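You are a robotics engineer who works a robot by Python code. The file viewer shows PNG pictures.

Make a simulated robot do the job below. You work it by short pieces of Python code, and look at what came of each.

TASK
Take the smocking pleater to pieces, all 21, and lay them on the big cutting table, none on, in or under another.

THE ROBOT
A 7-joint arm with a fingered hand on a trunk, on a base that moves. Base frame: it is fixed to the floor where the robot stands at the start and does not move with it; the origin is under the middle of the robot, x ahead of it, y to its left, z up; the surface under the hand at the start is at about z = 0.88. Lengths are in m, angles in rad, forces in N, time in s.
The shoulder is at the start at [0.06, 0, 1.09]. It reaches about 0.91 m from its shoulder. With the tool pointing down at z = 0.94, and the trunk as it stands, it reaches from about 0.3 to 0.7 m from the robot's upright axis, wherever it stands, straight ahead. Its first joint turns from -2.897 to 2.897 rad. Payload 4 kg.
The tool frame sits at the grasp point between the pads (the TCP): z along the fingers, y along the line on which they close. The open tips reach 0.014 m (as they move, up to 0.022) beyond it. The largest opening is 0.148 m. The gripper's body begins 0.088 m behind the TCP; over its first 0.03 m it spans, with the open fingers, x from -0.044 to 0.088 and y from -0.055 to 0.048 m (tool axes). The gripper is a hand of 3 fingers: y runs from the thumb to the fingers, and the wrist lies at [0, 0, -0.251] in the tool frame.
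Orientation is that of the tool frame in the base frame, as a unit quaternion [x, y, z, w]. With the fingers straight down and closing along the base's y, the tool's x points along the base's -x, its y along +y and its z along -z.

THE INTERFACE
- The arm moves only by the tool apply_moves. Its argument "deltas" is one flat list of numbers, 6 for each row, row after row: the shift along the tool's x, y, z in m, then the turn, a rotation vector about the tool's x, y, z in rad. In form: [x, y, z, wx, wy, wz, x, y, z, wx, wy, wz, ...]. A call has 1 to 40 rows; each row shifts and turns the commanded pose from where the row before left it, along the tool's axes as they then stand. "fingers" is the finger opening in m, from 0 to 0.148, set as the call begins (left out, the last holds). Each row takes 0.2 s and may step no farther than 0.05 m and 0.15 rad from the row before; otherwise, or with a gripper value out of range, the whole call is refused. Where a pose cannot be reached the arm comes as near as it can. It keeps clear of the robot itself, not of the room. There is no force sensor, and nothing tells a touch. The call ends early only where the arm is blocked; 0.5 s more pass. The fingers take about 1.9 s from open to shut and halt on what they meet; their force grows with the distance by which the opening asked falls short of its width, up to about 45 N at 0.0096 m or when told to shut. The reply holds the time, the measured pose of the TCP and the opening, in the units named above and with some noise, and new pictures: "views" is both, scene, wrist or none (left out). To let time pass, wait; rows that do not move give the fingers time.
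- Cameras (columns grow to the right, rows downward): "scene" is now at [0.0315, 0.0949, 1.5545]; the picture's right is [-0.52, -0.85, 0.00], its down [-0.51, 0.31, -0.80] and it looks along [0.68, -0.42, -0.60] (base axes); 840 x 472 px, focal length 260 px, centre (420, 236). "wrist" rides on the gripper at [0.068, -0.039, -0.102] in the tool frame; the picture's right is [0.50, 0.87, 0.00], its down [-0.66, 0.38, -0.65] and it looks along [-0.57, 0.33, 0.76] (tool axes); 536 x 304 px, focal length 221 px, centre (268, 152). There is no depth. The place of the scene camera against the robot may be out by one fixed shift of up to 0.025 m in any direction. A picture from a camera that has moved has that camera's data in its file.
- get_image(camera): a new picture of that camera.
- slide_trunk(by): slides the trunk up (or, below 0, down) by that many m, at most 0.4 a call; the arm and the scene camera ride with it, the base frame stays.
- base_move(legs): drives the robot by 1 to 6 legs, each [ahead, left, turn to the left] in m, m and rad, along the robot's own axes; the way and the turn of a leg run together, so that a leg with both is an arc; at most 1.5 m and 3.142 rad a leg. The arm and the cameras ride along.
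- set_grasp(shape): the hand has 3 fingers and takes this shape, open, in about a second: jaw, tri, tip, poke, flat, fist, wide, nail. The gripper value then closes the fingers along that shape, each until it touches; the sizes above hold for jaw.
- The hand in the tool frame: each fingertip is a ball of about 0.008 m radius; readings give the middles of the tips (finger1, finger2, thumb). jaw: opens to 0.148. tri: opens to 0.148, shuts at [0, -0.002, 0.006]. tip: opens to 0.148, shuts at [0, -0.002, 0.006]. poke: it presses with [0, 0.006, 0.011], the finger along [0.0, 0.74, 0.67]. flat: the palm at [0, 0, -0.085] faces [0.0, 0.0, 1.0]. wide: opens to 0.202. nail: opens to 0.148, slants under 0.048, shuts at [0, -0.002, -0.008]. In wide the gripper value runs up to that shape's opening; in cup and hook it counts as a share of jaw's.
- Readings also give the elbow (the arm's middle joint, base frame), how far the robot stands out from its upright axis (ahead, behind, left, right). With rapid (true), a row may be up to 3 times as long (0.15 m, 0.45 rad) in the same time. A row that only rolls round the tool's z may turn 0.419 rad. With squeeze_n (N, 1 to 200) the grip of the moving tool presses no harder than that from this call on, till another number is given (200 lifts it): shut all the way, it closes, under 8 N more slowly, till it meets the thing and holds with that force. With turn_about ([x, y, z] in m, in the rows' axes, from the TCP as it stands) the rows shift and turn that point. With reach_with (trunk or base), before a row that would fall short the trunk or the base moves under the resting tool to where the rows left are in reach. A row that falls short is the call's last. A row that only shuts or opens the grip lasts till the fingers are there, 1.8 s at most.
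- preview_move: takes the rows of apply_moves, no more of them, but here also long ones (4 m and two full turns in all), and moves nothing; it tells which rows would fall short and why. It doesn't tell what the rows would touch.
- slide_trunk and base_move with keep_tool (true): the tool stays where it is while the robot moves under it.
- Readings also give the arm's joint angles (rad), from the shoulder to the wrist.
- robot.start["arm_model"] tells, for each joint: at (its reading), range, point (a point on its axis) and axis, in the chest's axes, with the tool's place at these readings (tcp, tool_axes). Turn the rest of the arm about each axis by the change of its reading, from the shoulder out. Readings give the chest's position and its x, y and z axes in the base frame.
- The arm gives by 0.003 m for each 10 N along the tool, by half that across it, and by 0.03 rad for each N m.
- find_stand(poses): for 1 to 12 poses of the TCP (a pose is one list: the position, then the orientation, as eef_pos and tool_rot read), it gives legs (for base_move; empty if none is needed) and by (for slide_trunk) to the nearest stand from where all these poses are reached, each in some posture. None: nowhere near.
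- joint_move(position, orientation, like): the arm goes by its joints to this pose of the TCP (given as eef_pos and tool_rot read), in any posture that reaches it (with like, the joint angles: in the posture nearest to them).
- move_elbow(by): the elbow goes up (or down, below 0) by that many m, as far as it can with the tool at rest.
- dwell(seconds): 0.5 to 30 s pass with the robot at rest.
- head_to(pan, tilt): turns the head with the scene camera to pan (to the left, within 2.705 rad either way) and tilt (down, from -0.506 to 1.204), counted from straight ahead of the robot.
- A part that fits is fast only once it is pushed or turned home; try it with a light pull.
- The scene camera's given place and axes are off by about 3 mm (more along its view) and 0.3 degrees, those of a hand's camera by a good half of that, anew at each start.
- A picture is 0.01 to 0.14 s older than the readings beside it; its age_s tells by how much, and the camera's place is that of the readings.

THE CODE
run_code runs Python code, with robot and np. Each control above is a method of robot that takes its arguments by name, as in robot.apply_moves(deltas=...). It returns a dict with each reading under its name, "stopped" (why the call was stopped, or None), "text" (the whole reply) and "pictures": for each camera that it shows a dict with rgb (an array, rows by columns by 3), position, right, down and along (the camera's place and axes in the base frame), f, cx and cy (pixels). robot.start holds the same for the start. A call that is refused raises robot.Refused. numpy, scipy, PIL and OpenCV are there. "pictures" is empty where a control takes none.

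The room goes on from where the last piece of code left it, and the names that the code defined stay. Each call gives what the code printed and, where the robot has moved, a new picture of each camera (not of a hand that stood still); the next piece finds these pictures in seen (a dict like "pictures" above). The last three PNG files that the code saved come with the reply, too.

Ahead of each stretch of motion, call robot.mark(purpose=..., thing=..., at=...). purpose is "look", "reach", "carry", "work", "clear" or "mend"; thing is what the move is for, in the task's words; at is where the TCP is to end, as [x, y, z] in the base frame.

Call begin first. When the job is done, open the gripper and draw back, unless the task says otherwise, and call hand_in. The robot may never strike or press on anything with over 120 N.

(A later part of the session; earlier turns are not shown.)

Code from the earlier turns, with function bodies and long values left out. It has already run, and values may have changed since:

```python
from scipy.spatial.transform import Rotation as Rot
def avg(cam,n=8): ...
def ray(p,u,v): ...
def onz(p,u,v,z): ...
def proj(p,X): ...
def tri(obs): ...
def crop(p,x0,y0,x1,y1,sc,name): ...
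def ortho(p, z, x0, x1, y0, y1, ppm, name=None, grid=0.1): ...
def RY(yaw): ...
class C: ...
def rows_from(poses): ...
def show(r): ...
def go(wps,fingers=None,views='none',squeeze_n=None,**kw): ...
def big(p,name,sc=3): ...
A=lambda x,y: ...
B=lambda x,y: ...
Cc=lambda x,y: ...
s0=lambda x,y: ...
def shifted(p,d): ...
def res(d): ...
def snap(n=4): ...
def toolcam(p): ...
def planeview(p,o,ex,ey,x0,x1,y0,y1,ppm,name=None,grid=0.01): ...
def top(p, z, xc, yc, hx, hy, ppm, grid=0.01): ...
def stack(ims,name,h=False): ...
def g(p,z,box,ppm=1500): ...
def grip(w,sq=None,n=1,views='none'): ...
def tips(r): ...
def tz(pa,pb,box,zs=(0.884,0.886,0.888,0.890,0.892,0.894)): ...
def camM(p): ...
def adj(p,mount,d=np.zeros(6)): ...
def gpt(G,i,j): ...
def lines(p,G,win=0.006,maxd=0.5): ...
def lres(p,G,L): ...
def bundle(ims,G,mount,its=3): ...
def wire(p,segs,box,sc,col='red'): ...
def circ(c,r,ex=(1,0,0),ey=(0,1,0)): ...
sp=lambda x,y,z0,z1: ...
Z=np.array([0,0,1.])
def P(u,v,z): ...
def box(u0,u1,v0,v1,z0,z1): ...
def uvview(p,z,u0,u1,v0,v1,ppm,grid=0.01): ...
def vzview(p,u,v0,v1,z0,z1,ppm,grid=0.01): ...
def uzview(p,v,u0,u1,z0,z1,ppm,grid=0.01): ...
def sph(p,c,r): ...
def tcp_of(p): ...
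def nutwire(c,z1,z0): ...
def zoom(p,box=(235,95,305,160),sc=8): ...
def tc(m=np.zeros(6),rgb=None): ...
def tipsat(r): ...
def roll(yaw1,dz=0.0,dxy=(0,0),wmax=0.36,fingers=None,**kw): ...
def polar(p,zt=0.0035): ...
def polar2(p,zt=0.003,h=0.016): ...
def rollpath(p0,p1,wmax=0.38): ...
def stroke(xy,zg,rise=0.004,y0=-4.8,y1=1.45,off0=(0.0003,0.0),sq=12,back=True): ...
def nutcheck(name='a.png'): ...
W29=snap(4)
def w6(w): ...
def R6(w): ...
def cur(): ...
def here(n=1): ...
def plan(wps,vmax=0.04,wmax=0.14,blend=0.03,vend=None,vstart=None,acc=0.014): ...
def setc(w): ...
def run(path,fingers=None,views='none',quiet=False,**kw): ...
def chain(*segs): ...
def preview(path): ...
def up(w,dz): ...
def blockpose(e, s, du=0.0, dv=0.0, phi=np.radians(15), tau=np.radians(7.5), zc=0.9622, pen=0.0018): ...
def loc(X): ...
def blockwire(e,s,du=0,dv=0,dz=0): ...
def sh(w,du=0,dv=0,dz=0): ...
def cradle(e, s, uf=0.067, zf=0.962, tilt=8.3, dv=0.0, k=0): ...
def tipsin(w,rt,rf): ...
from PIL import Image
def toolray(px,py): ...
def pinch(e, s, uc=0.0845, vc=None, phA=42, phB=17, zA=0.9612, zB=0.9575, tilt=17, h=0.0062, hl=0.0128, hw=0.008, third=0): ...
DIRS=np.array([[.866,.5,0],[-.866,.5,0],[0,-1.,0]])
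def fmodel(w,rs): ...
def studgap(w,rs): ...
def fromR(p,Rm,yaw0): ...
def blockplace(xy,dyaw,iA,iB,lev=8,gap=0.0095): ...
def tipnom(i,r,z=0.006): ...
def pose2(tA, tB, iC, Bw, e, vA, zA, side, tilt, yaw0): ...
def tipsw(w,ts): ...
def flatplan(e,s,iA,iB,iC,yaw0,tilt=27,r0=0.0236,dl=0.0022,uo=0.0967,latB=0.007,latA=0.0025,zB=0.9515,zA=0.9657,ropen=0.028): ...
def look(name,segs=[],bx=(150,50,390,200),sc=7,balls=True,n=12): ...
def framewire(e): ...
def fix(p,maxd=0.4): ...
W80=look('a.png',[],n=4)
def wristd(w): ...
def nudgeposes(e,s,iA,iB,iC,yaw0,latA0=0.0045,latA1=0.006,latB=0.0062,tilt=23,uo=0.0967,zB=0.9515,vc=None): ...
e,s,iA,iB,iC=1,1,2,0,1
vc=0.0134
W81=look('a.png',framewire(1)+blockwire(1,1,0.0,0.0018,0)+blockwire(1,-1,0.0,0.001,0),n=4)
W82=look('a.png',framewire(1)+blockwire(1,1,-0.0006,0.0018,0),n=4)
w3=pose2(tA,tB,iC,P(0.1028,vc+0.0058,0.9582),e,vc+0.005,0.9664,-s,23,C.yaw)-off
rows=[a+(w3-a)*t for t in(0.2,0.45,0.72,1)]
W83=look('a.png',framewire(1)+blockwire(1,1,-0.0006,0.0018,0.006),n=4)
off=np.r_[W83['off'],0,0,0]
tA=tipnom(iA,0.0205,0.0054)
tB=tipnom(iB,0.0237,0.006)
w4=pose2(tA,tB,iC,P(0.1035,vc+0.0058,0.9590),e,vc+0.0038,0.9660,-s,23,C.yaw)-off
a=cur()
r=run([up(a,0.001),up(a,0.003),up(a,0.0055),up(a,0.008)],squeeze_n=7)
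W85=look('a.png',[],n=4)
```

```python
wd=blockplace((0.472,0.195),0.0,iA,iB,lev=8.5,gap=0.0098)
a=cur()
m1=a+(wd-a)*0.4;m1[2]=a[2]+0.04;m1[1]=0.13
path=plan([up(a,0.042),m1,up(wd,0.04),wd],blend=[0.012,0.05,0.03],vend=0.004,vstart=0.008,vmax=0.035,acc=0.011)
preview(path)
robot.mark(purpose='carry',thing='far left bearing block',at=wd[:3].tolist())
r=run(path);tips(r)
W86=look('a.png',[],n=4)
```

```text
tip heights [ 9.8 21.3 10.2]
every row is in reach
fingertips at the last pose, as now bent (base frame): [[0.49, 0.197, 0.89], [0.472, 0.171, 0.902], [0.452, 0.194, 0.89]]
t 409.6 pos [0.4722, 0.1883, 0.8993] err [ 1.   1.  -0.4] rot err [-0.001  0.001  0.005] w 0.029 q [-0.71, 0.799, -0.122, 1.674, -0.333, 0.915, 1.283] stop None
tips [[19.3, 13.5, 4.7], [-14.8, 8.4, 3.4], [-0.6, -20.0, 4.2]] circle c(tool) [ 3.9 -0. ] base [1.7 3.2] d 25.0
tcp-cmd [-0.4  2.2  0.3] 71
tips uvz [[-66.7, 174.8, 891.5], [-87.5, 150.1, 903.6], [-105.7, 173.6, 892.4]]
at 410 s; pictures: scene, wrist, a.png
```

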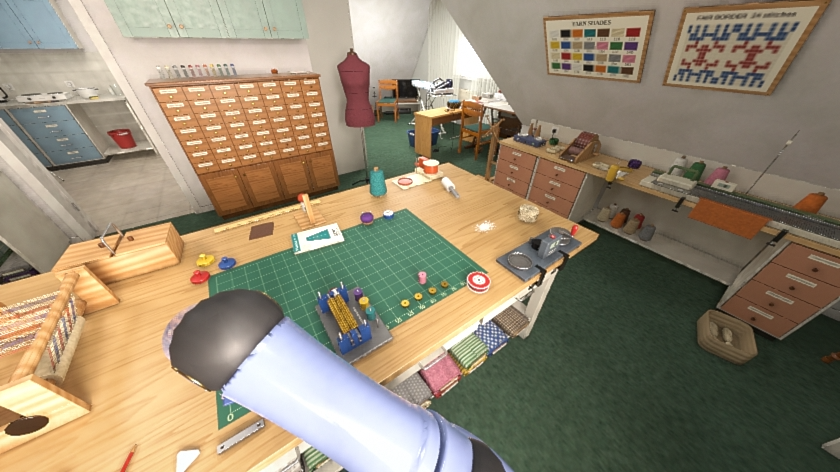

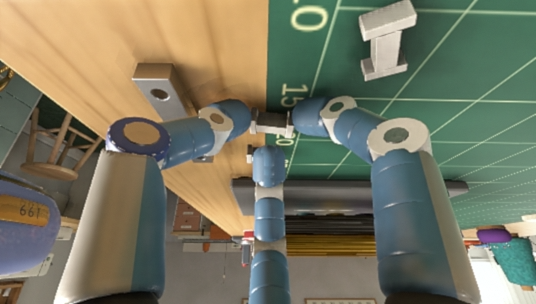

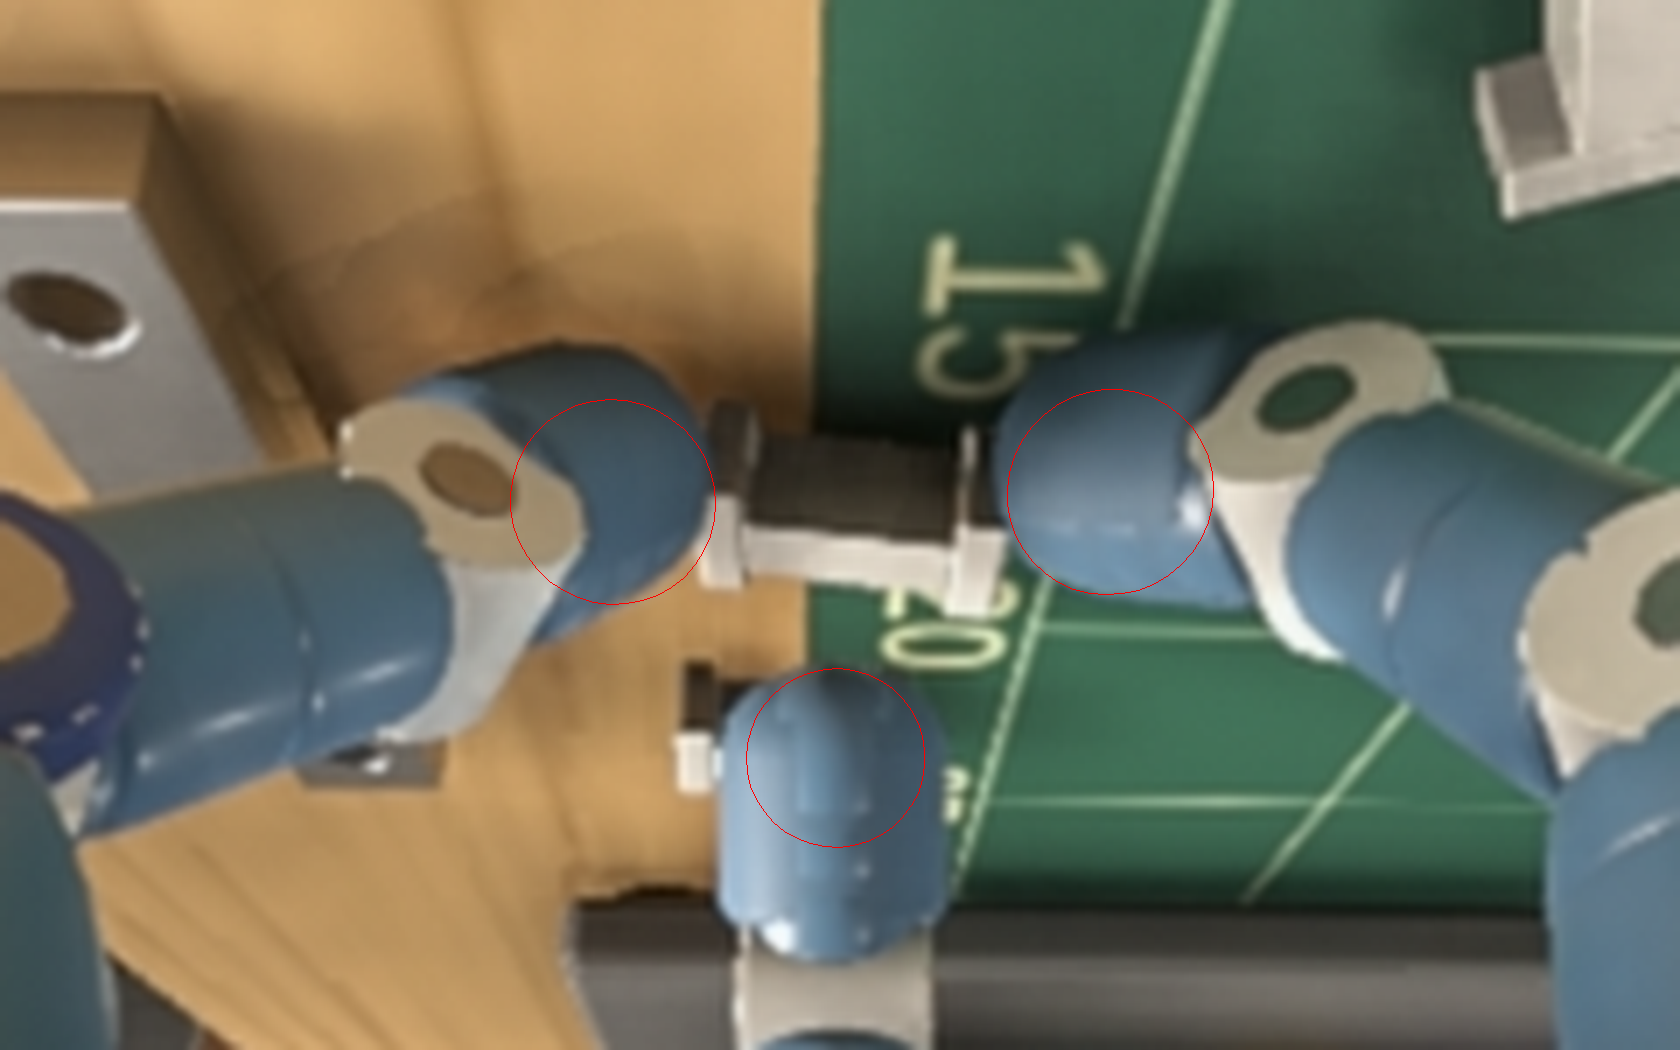

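```python
q=fix(W86)
planeview(q,np.array([0,0,0.891]),np.array([1.,0,0]),np.array([0,1.,0]),0.49,0.55,0.22,0.28,14000,None,0.01).save('a.png')
print(q['position'])
```

```text
[0.4605 0.2984 0.9602]
at 410 s; pictures: a.png
```

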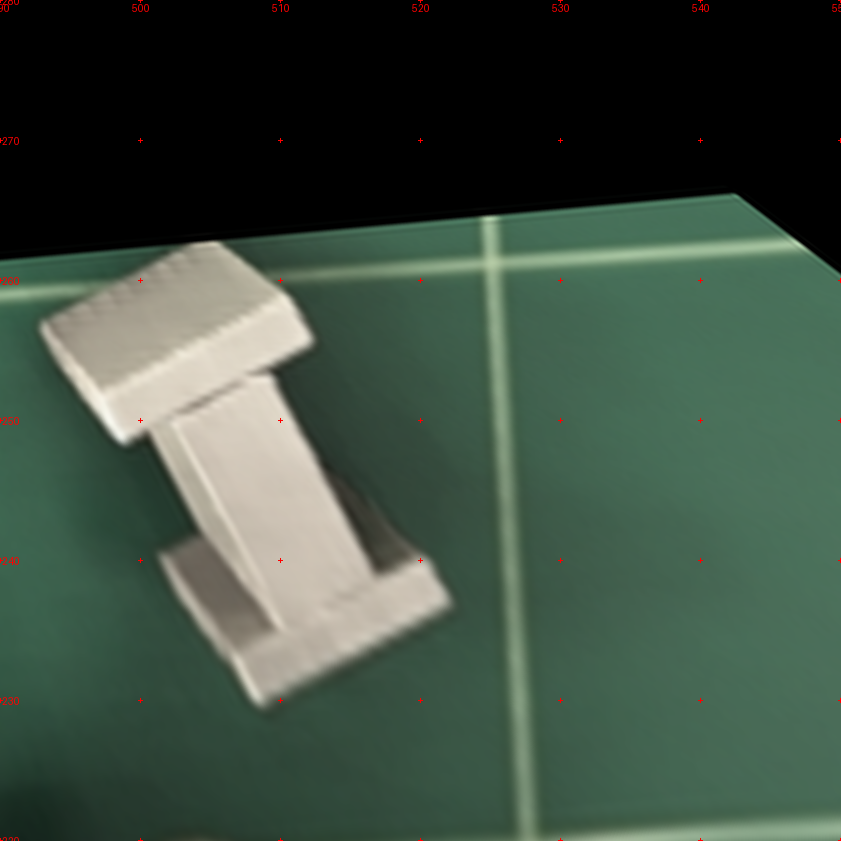

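```python
def freepinch(c,az,iA,iB,iC,z,r,tilt,yaw0):
    # A->B along azimuth az, both tip centres at height z
    l=np.array([np.cos(az),np.sin(az),0]);tA,tB=tipnom(iA,r),tipnom(iB,r);lt=(tB-tA)/np.linalg.norm(tB-tA)
    best=None
    for sg in(1,-1):
        n=sg*np.cross(Z,l);t=np.radians(tilt)
        Rm=Rot.align_vectors([l,n*np.cos(t)+Z*np.sin(t)],[lt,DIRS[iC]])[0]
        if Rm.apply([0,0,1])[2]<0: best=Rm
    return fromR(np.r_[c,z]-best.apply((tA+tB)/2),best,yaw0)
wg=freepinch((0.5096,0.2443),np.radians(-62.6),2,1,0,0.8902,0.0238,7,C.yaw)
off=np.r_[0,0.0012,-0.0002,0,0,0];wg-=off
print(wg,[ (wg[:3]+R6(wg).apply(tipnom(i,0.029))).round(4) for i in range(3)])
a=cur()
robot.mark(purpose='clear',thing='far left bearing block',at=up(a,0.02)[:3].tolist())
r=run(here(1),fingers=0.042,squeeze_n=7);tips(r)
robot.mark(purpose='mend',thing='near right bearing block',at=wg[:3].tolist())
path=plan([up(a,0.028),up(wg,0.03),wg],blend=[0.014,0.014],vend=0.004,vmax=0.025,acc=0.009)
r=run(path);tips(r)
W87=look('a.png',[],n=4)
planeview(fix(W87),np.array([0,0,0.891]),np.array([1.,0,0]),np.array([0,1.,0]),0.48,0.54,0.215,0.275,14000,None,0.01).save('b.png');print(W87['tips'])
```

```text
[ 0.5194  0.2482  0.8978 -2.1398  0.0562 -0.1085] [array([0.5456, 0.2618, 0.8954]), array([0.5189, 0.2196, 0.8901]), array([0.4958, 0.2642, 0.8901])]
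t 411.1 pos [0.4703, 0.1887, 0.8999] err [-0.9  1.4  0.2] rot err [-0.001  0.001  0.005] w 0.0444 q [-0.707, 0.796, -0.122, 1.672, -0.332, 0.92, 1.279] stop None
tips [[26.1, 14.9, 4.4], [-24.6, 13.9, 4.7], [0.2, -28.6, 5.2]] circle c(tool) [1.  0.4] base [0.8 0.7] d 42.0
t 413.0 pos [0.519, 0.2487, 0.8972] err [-0.4  0.5 -0.6] rot err [-0.003  0.003  0.002] w 0.0424 q [-0.461, 0.756, 0.051, 1.688, -0.07, 0.581, 1.119] stop None
tips [[24.8, 13.9, 6.7], [-25.0, 13.9, 5.3], [-0.3, -29.3, 5.8]] circle c(tool) [-0.1 -0.5] base [-0.5  0.2] d 41.6
tcp-cmd [-0.1  1.  -0.4] 167
tips uvz [[-9.1, 235.5, 894.1], [-38.4, 195.4, 890.4], [-58.6, 240.9, 889.8]]
[[0.5449 0.2629 0.8941]
 [0.5183 0.221  0.8904]
 [0.4952 0.2651 0.8898]]
at 413 s; pictures: scene, wrist, a.png, b.png
```

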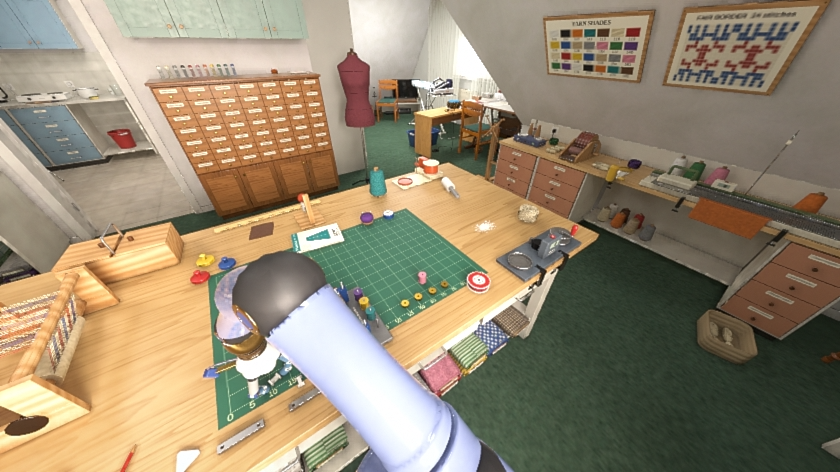

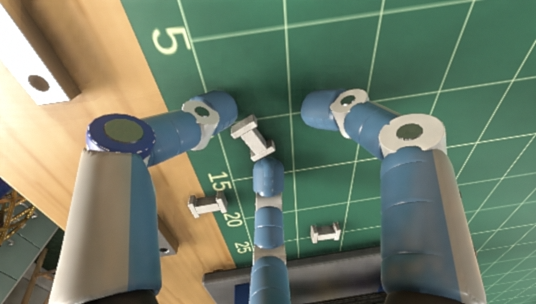

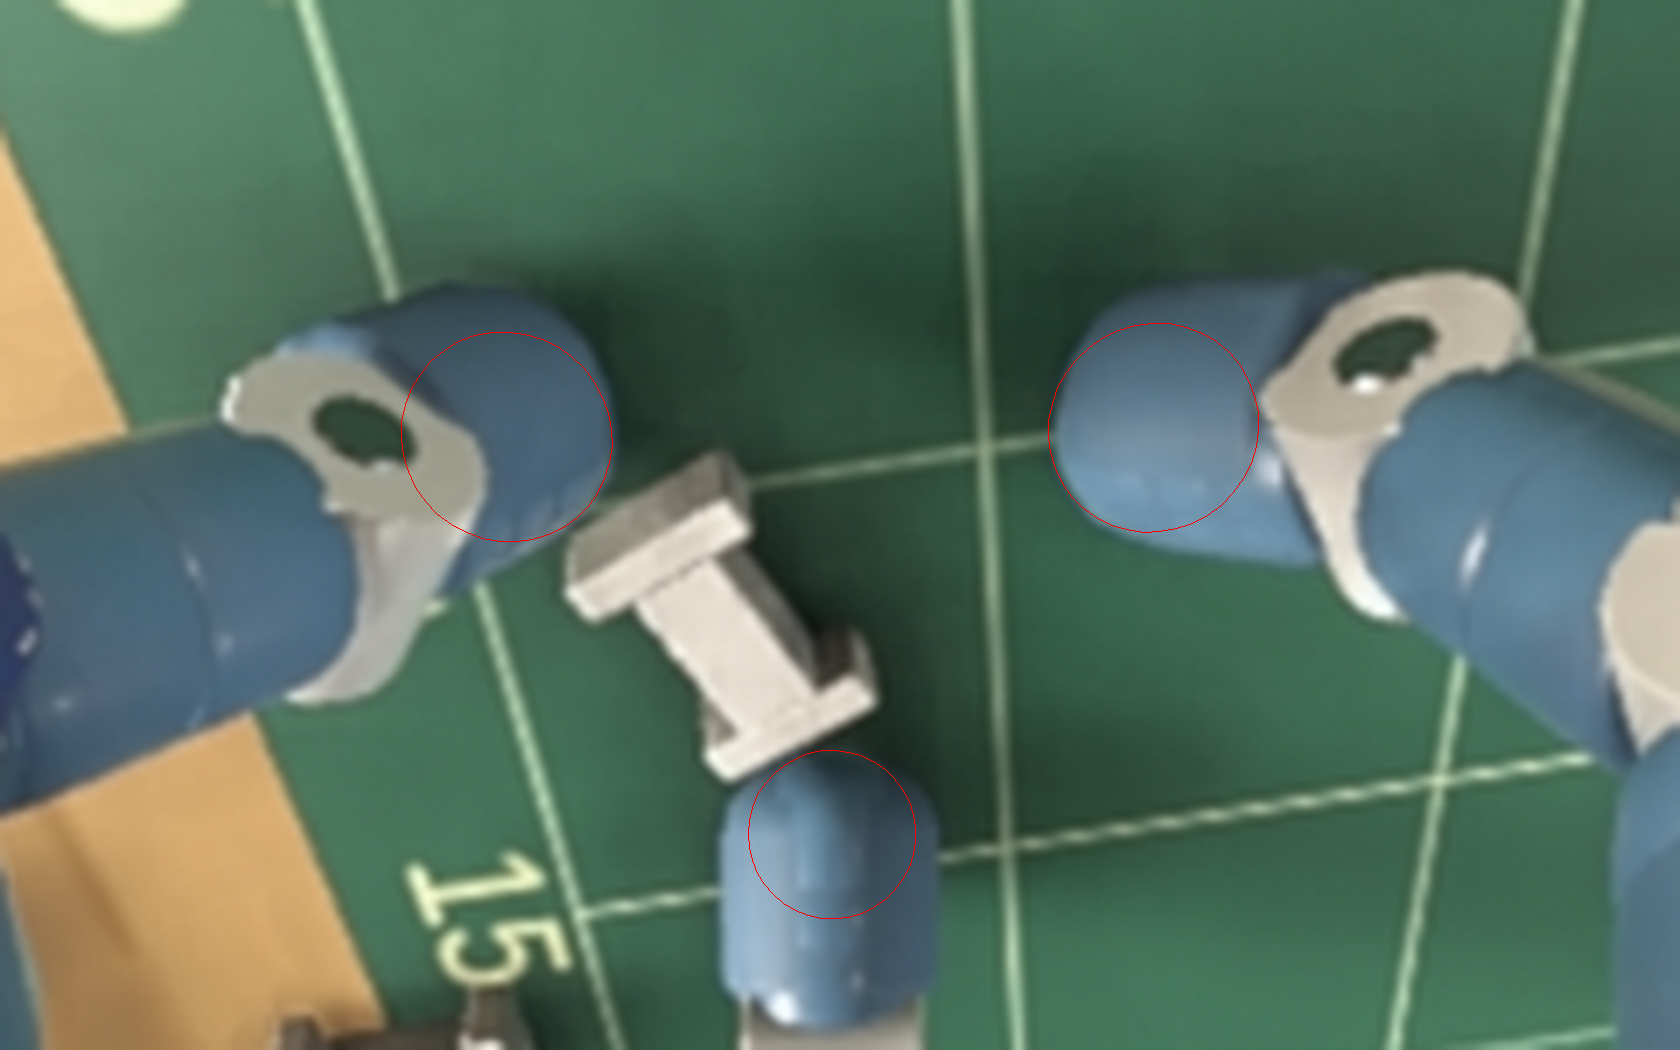

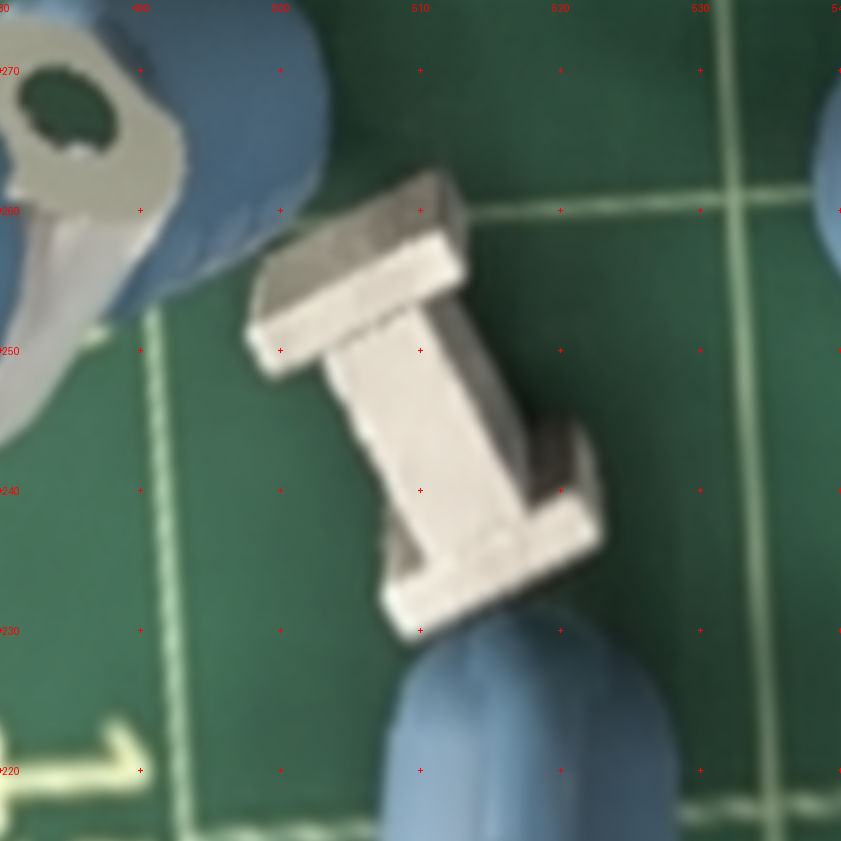

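```python
q=fix(W87)
print(onz(q,207,207,0.887),onz(q,326,232,0.887))
Image.fromarray(W87['rgb'][170:304,150:400]).resize((1500,804),Image.BICUBIC).save('a.png')
```

```text
[0.4693 0.186  0.887 ] [0.5684 0.1312 0.887 ]
at 413 s; pictures: a.png
```

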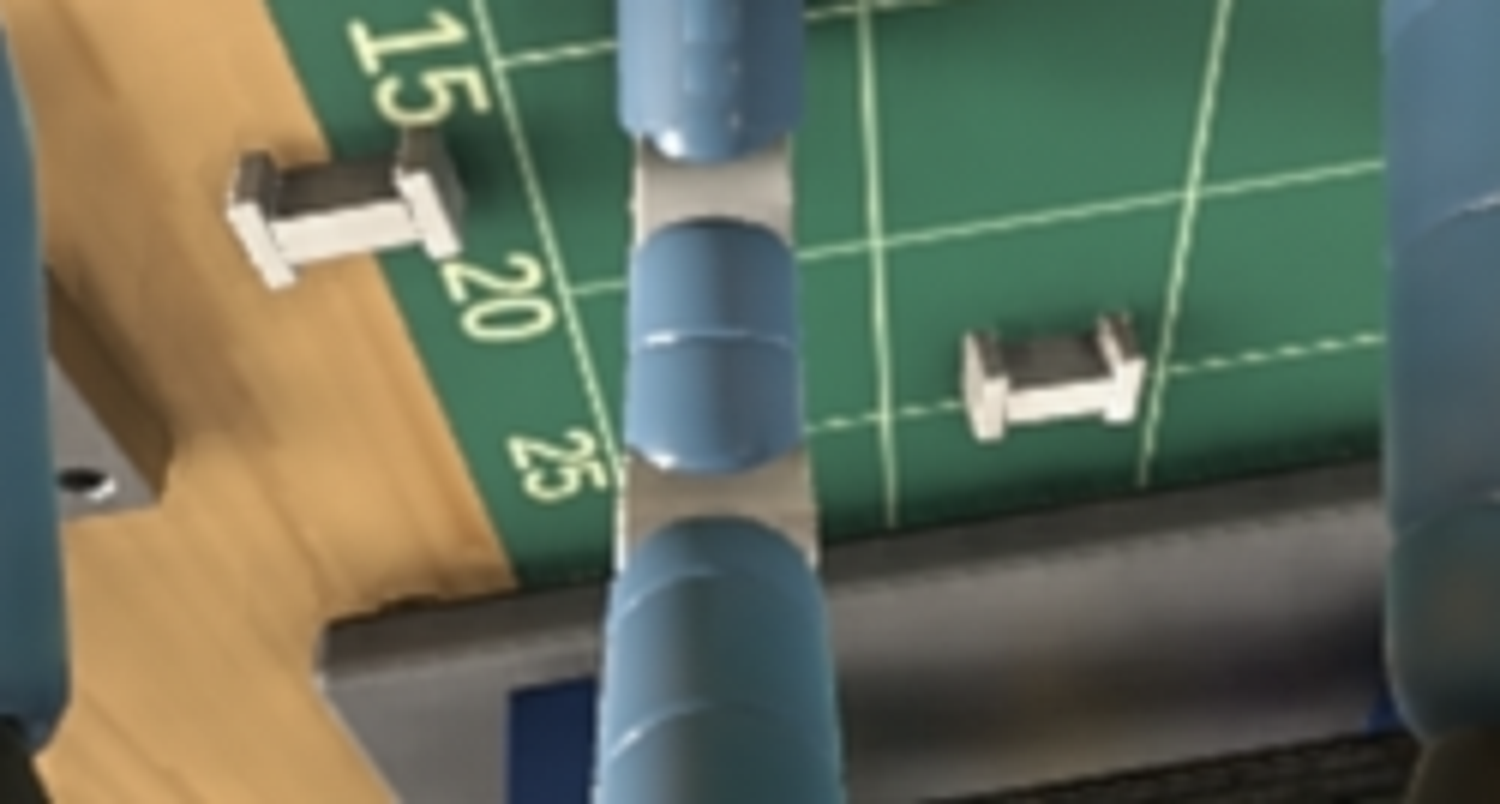

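```python
print(onz(fix(W86),250,155,0.888), proj(fix(W86),[0.568,0.131,0.887]), proj(fix(W80),[0.568,0.131,0.887]),proj(fix(W87),[0.472,0.14,0.887]))
for nm in('W81','W82','W83','W84','W85'):
    print(nm,proj(fix(globals()[nm]),[[0.568,0.131,0.887],[0.472,0.14,0.887]]).round(0).tolist())
S=avg('scene',8);p=avg('wrist',4)
im=Image.new('RGB',(1608,1712))
im.paste(Image.fromarray(S['rgb'][300:440,200:440]).resize((1371,800),Image.BICUBIC),(0,0))
im.paste(Image.fromarray(p['rgb']).resize((1608,912),Image.BICUBIC),(0,800));im.save('a.png')
Image.fromarray(W86['rgb']).resize((1608,912),Image.BICUBIC).save('b.png')
```

```text
[0.4599 0.1426 0.888 ] [375.5972 164.7983] [418.0426 135.6629] [221.2334 239.477 ]
W81 [[220.0, -379.0], [-307.0, -1056.0]]
W82 [[198.0, -399.0], [-531.0, -1329.0]]
W83 [[111.0, -200.0], [-158.0, -275.0]]
W84 [[99.0, -206.0], [-205.0, -314.0]]
W85 [[108.0, -210.0], [-183.0, -314.0]]
at 413 s; pictures: a.png, b.png
```

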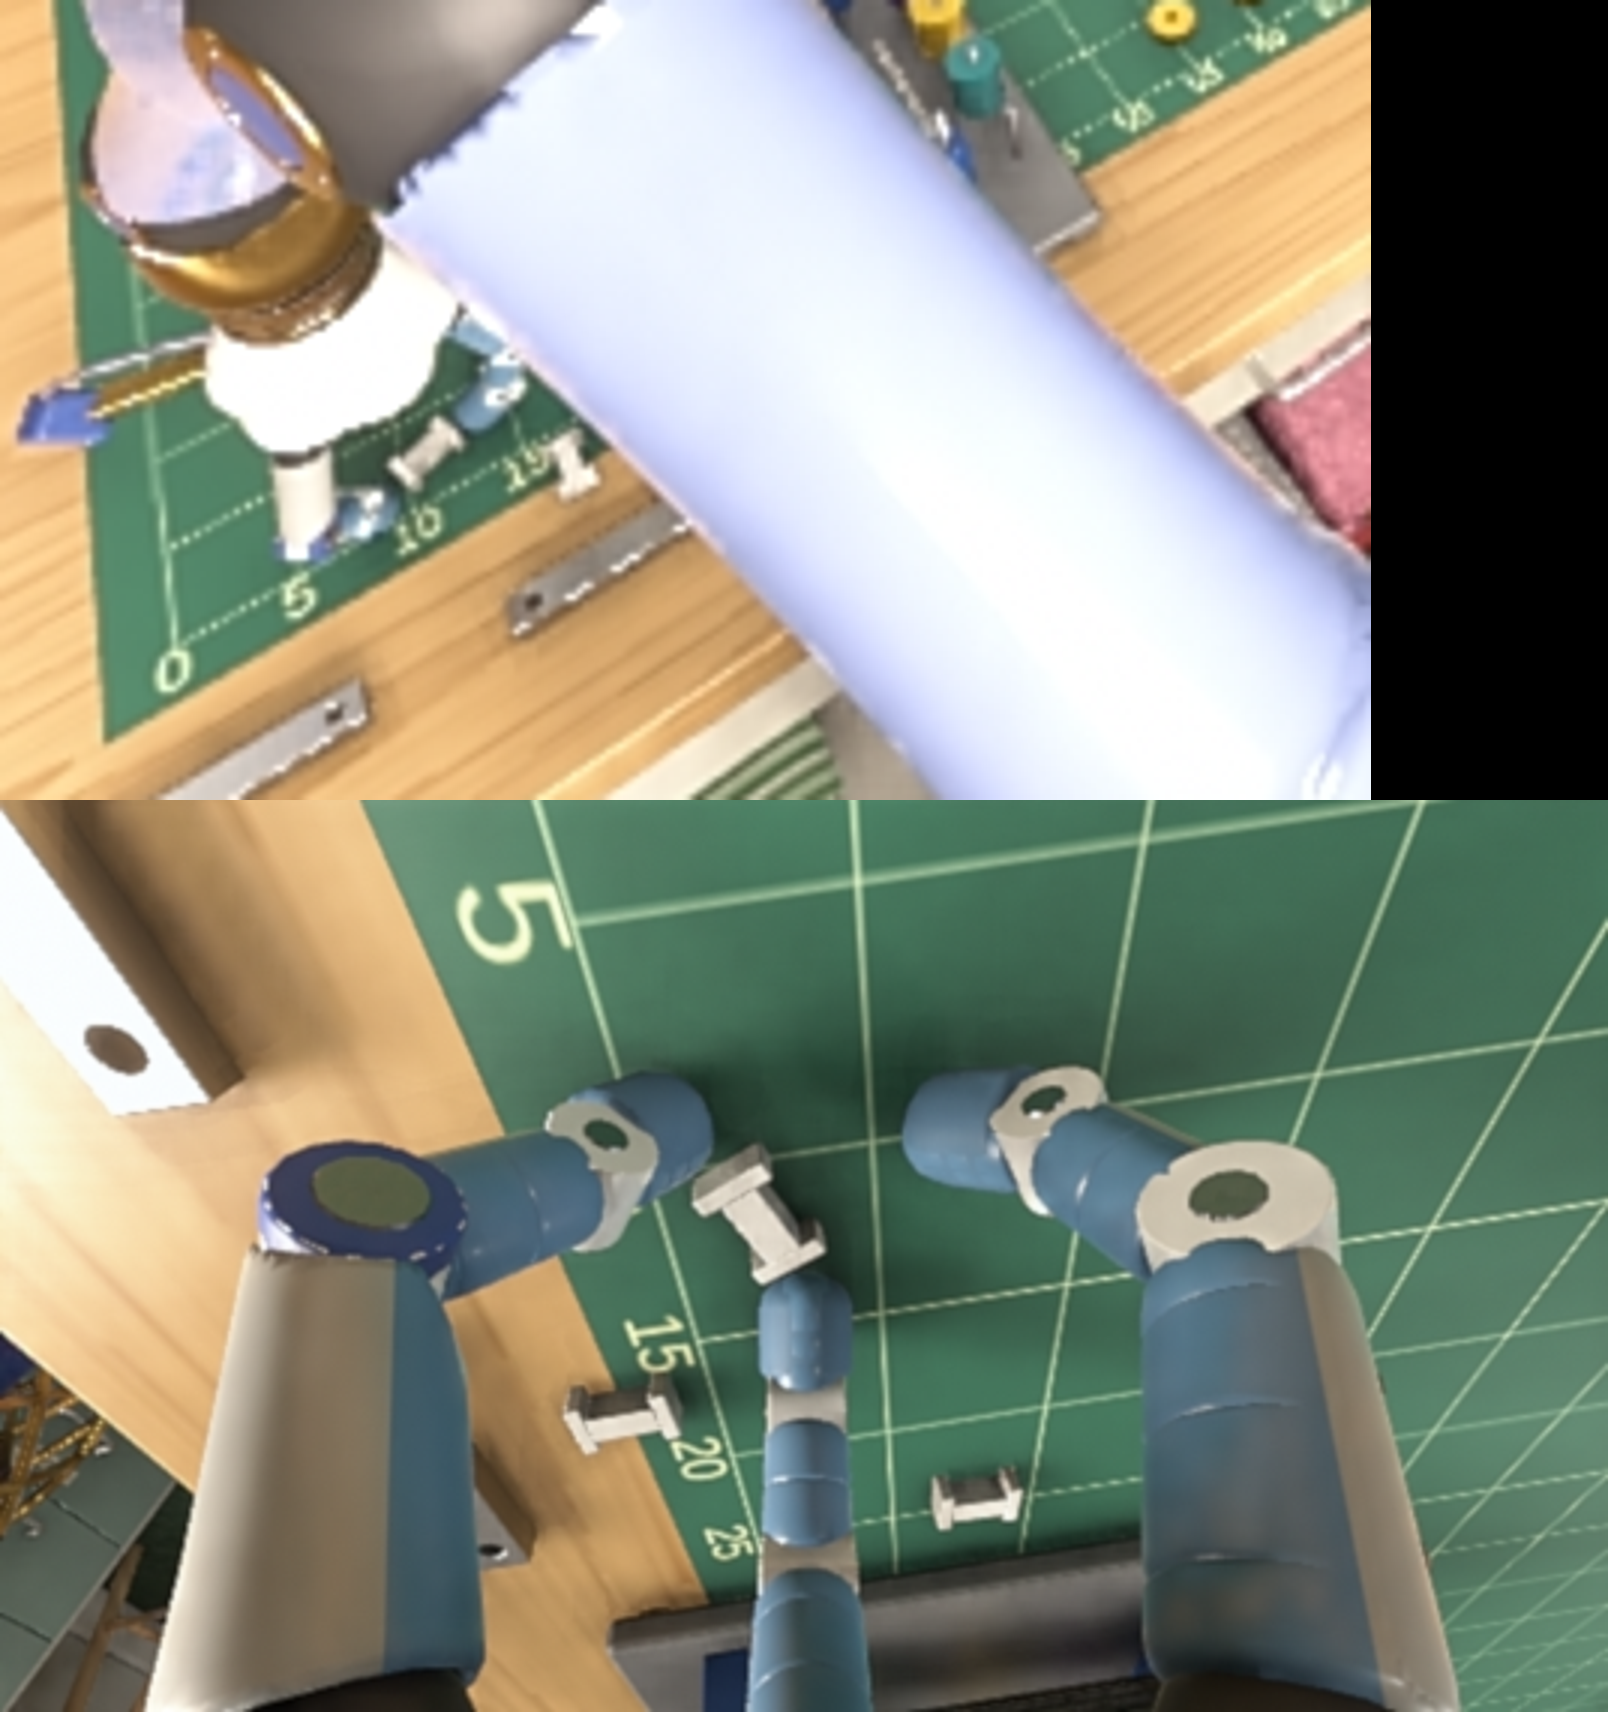

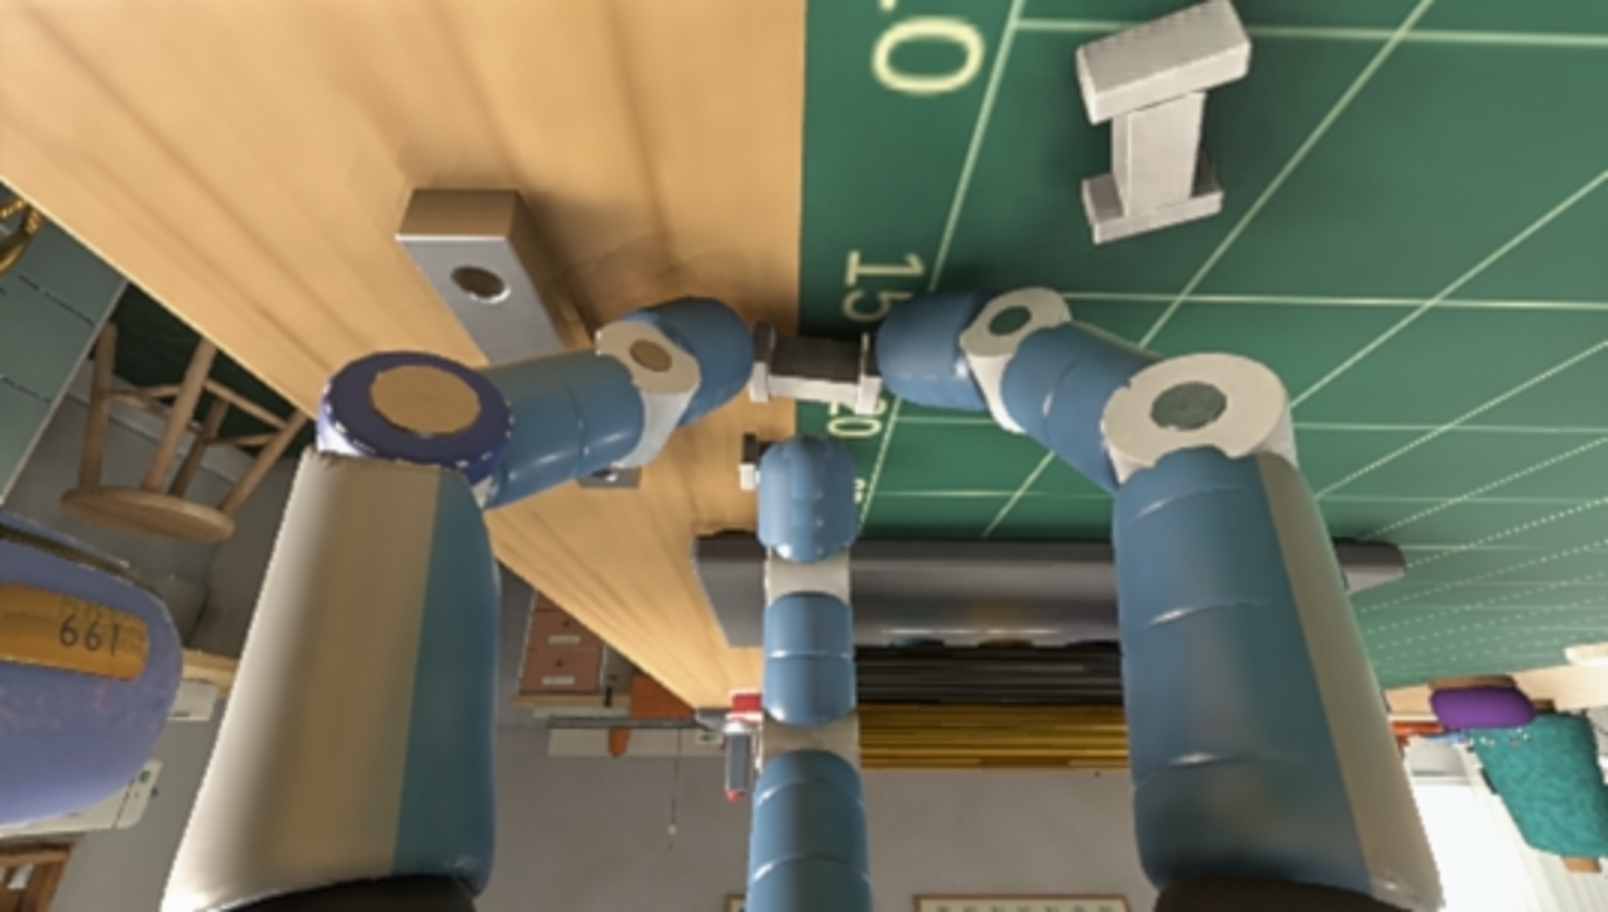

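```python
a=cur();a[2]-=0.0007;a[0]+=0.0006
r=run([a,a],fingers=0.022,squeeze_n=6);tips(r)
r=run([up(a,0.002),up(a,0.006),up(a,0.011)]);tips(r)
W88=look('a.png',[],n=4)
```

```text
t 413.9 pos [0.5189, 0.2487, 0.8968] err [-1.1  0.5 -0.3] rot err [-0.003  0.003  0.003] w 0.0291 q [-0.459, 0.756, 0.052, 1.688, -0.068, 0.581, 1.117] stop None
tips [[18.7, 10.6, 5.8], [-20.5, 11.8, 6.4], [-0.4, -21.4, 6.7]] circle c(tool) [-1.2  0.8] base [ 0.  -1.4] d 28.4
t 415.0 pos [0.5195, 0.2492, 0.9066] err [-0.5  1.  -1.5] rot err [-0.002  0.001  0.002] w 0.0264 q [-0.461, 0.735, 0.052, 1.689, -0.066, 0.6, 1.117] stop None
tips [[12.3, 6.9, 2.9], [-16.6, 12.2, 4.8], [-0.7, -20.3, 6.1]] circle c(tool) [-4.2 -1.9] base [-3.9 -2.5] d 21.5
tcp-cmd [-0.8  1.4 -1.1] 190
tips uvz [[-22.5, 229.8, 905.8], [-34.9, 203.6, 901.3], [-51.6, 235.7, 899.6]]
at 415 s; pictures: scene, wrist, a.png
```

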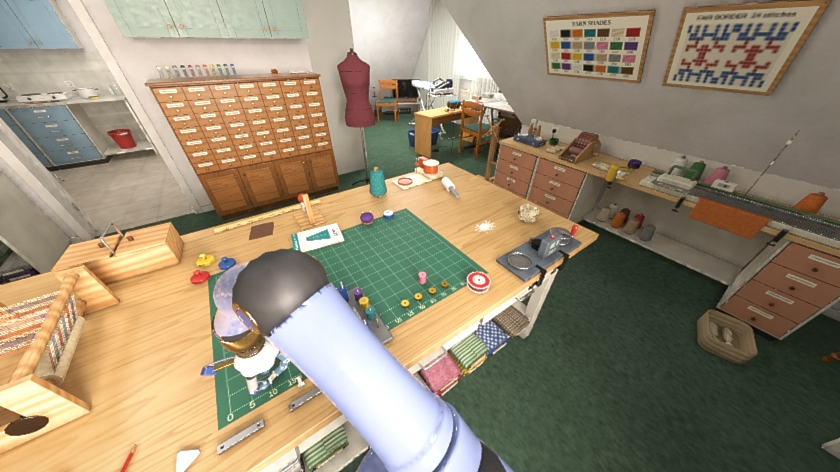

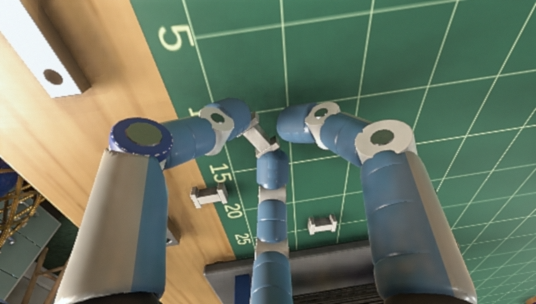

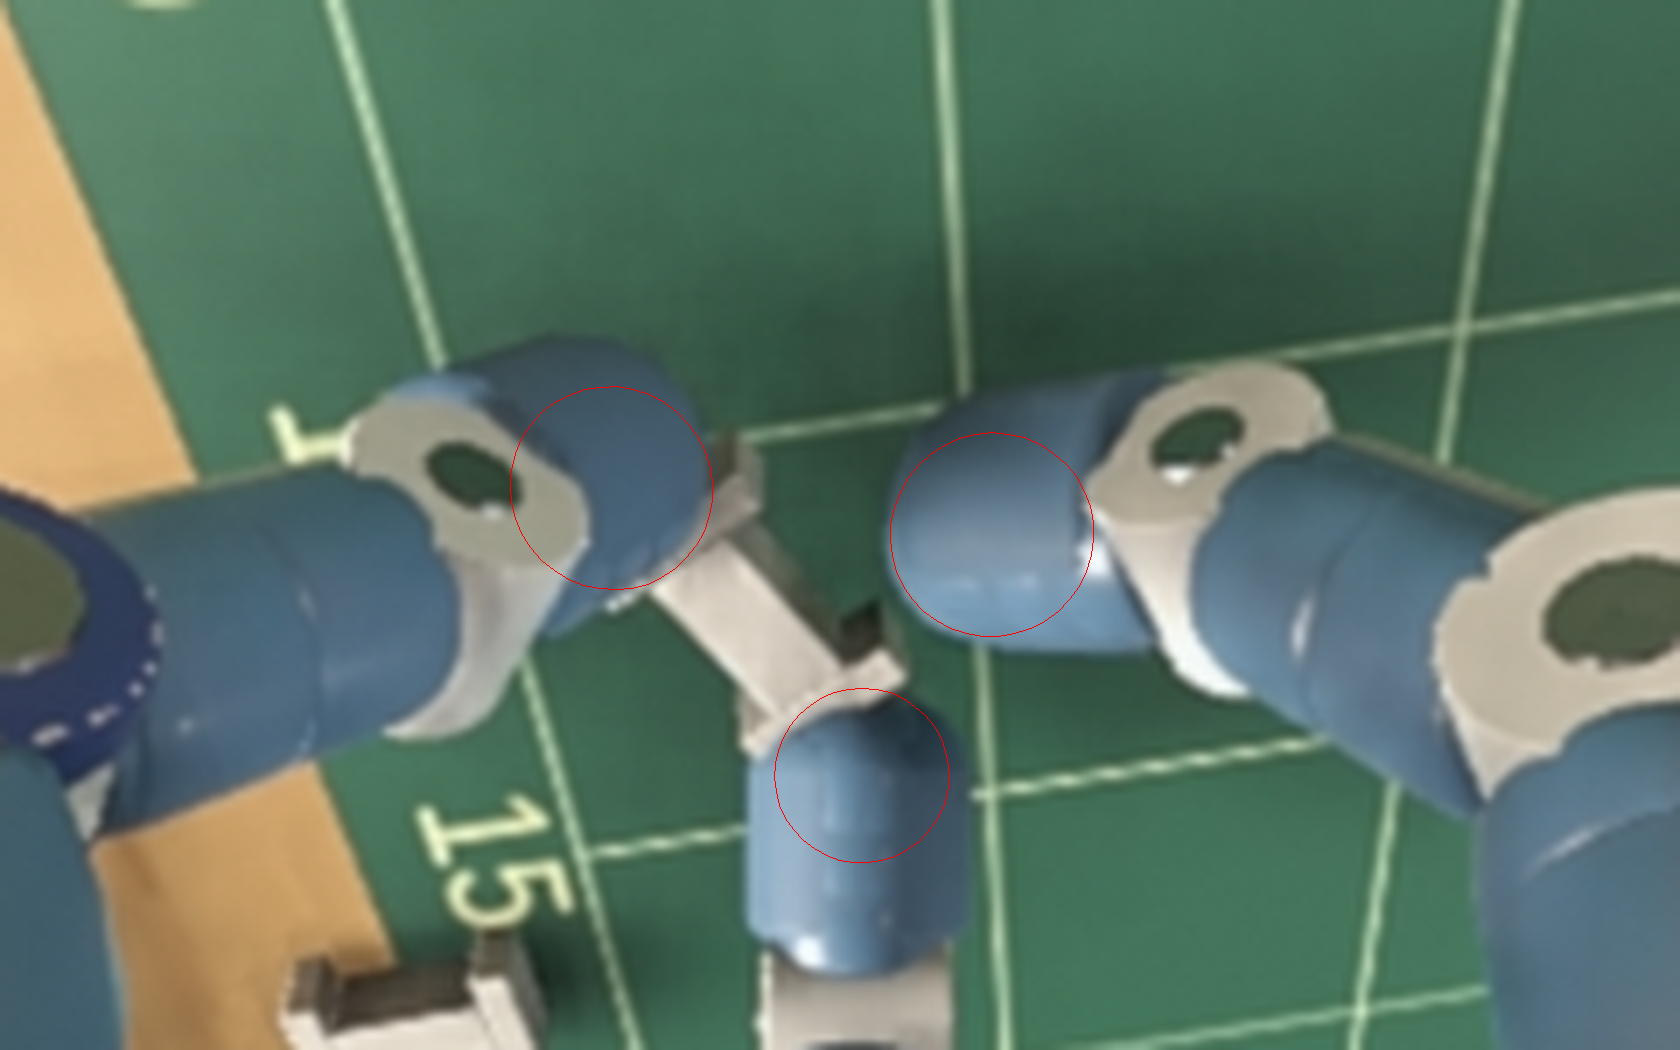

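```python
a=cur()
wd=blockplace((0.470,0.247),np.radians(60),2,1,lev=0,gap=0.0092)
robot.mark(purpose='carry',thing='near right bearing block',at=wd[:3].tolist())
r=run(plan([up(wd,0.011),wd],blend=0.008,vend=0.003,vmax=0.03,wmax=0.14,acc=0.012));tips(r)
robot.mark(purpose='clear',thing='near right bearing block',at=up(wd,0.03)[:3].tolist())
r=run(here(1),fingers=0.040);tips(r)
W89=look('a.png',[],n=4,bx=(100,20,440,280),sc=4)
```

```text
tip heights [15.4 10.8  9.2]
t 417.5 pos [0.4689, 0.2567, 0.8978] err [-0.7  0.9  0.2] rot err [-0.003  0.001  0.004] w 0.0265 q [-0.211, 0.737, 0.386, 1.805, -0.272, 0.592, 0.237] stop None
tips [[12.3, 6.9, 2.9], [-19.0, 9.4, 5.6], [-0.7, -20.3, 6.1]] circle c(tool) [-4.2 -1.9] base [ 0.2 -4.5] d 21.4
t 419.0 pos [0.4689, 0.2566, 0.8978] err [-0.7  0.8  0.2] rot err [-0.002  0.003  0.004] w 0.042 q [-0.215, 0.738, 0.384, 1.805, -0.272, 0.593, 0.239] stop None
tips [[22.7, 13.1, 4.9], [-25.4, 14.2, 4.6], [-0.9, -28.6, 5.8]] circle c(tool) [-1.7 -0.6] base [ 0.2 -1.8] d 40.0
tcp-cmd [-1.1  0.9 -0.6] 177
tips uvz [[-83.0, 260.7, 895.3], [-62.5, 217.5, 890.6], [-111.5, 222.7, 889.5]]
at 419 s; pictures: scene, wrist, a.png
```

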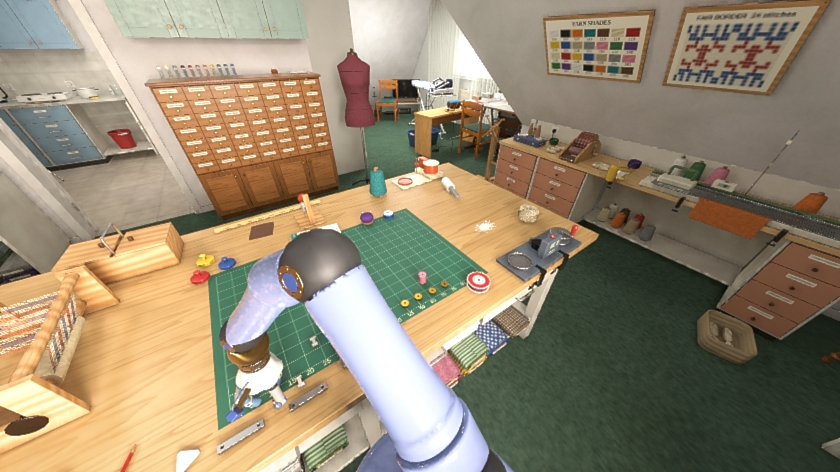

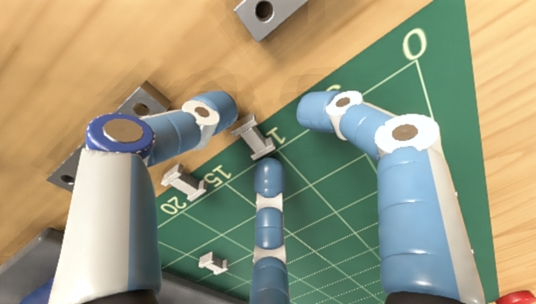

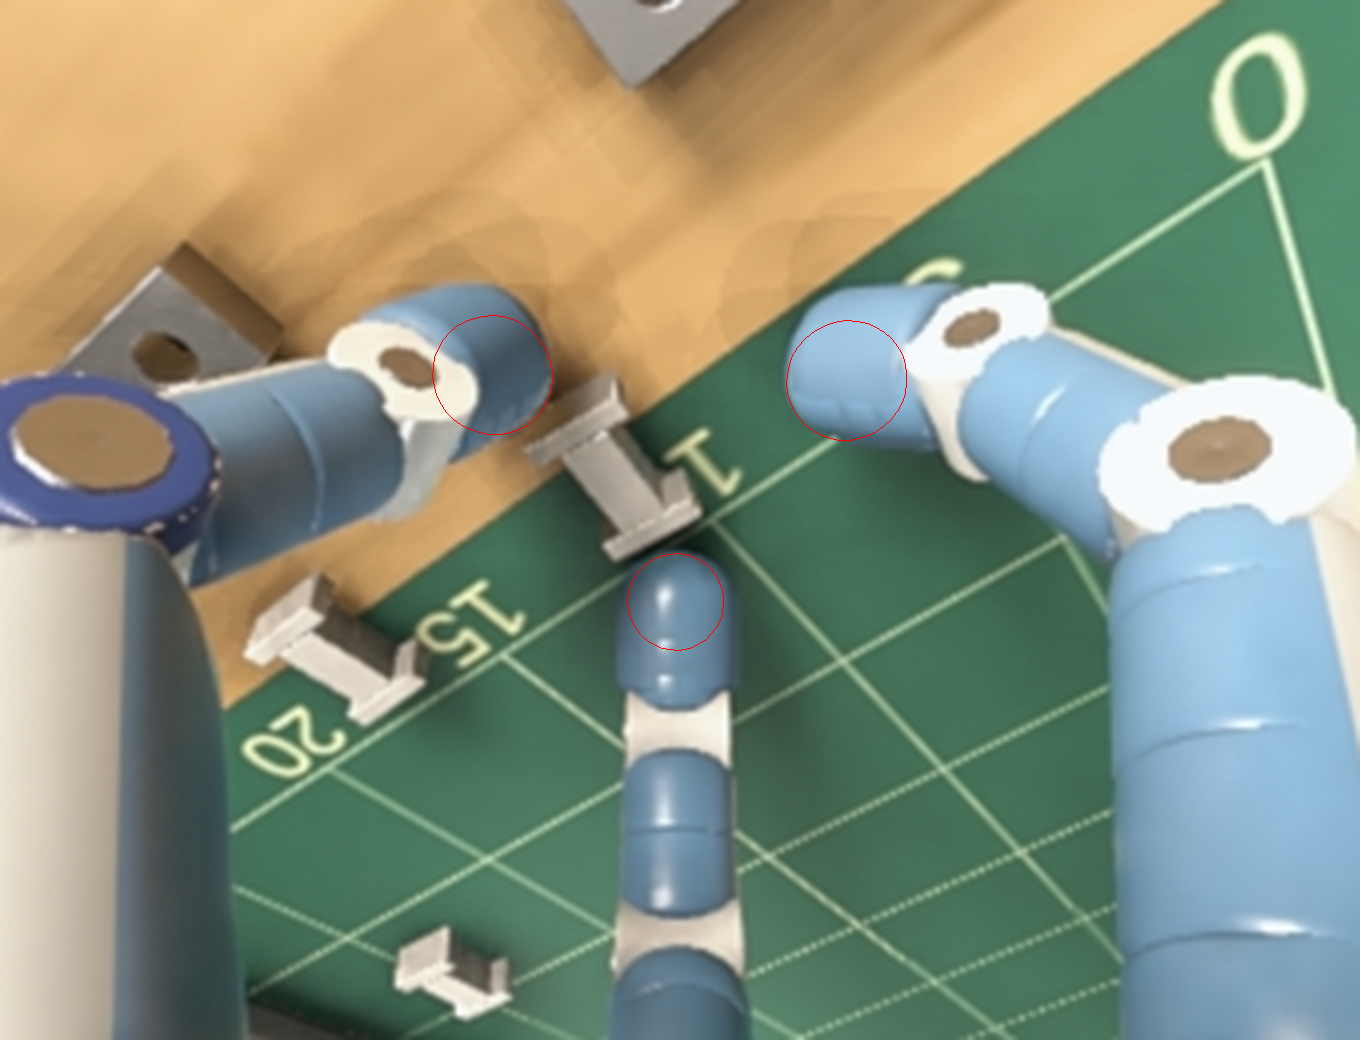

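```python
def ring(u,R,v=-0.0104,z=0.9235,n=40): return [P(u,v+R*np.cos(t),z+R*np.sin(t)) for t in np.linspace(0,2*np.pi,n)]
sg=[ring(0.106,0.02),ring(0.126,0.02),ring(0.0995,0.004,0.0133),ring(0.0995,0.004,0.0133,0.9467)]
ims=[wire(fix(W85),sg,(285,50,365,130),10),wire(fix(W81),sg,(285,50,365,130),10)]
q=fix(W29);c=proj(q,P(0.115,-0.01,0.9235)).astype(int);print(c,loc(q['position']))
ims.append(wire(q,sg,(c[0]-40,c[1]-40,c[0]+40,c[1]+40),10));ims.append(wire(q,[],(c[0]-40,c[1]-40,c[0]+40,c[1]+40),10))
im=Image.new('RGB',(1600,1600))
for i,k in enumerate(ims): im.paste(k,(800*(i%2),800*(i//2)))
im.save('a.png')
```

```text
[242  41] [ 159.3279  -16.5865 1085.3446]
at 419 s; pictures: a.png
```

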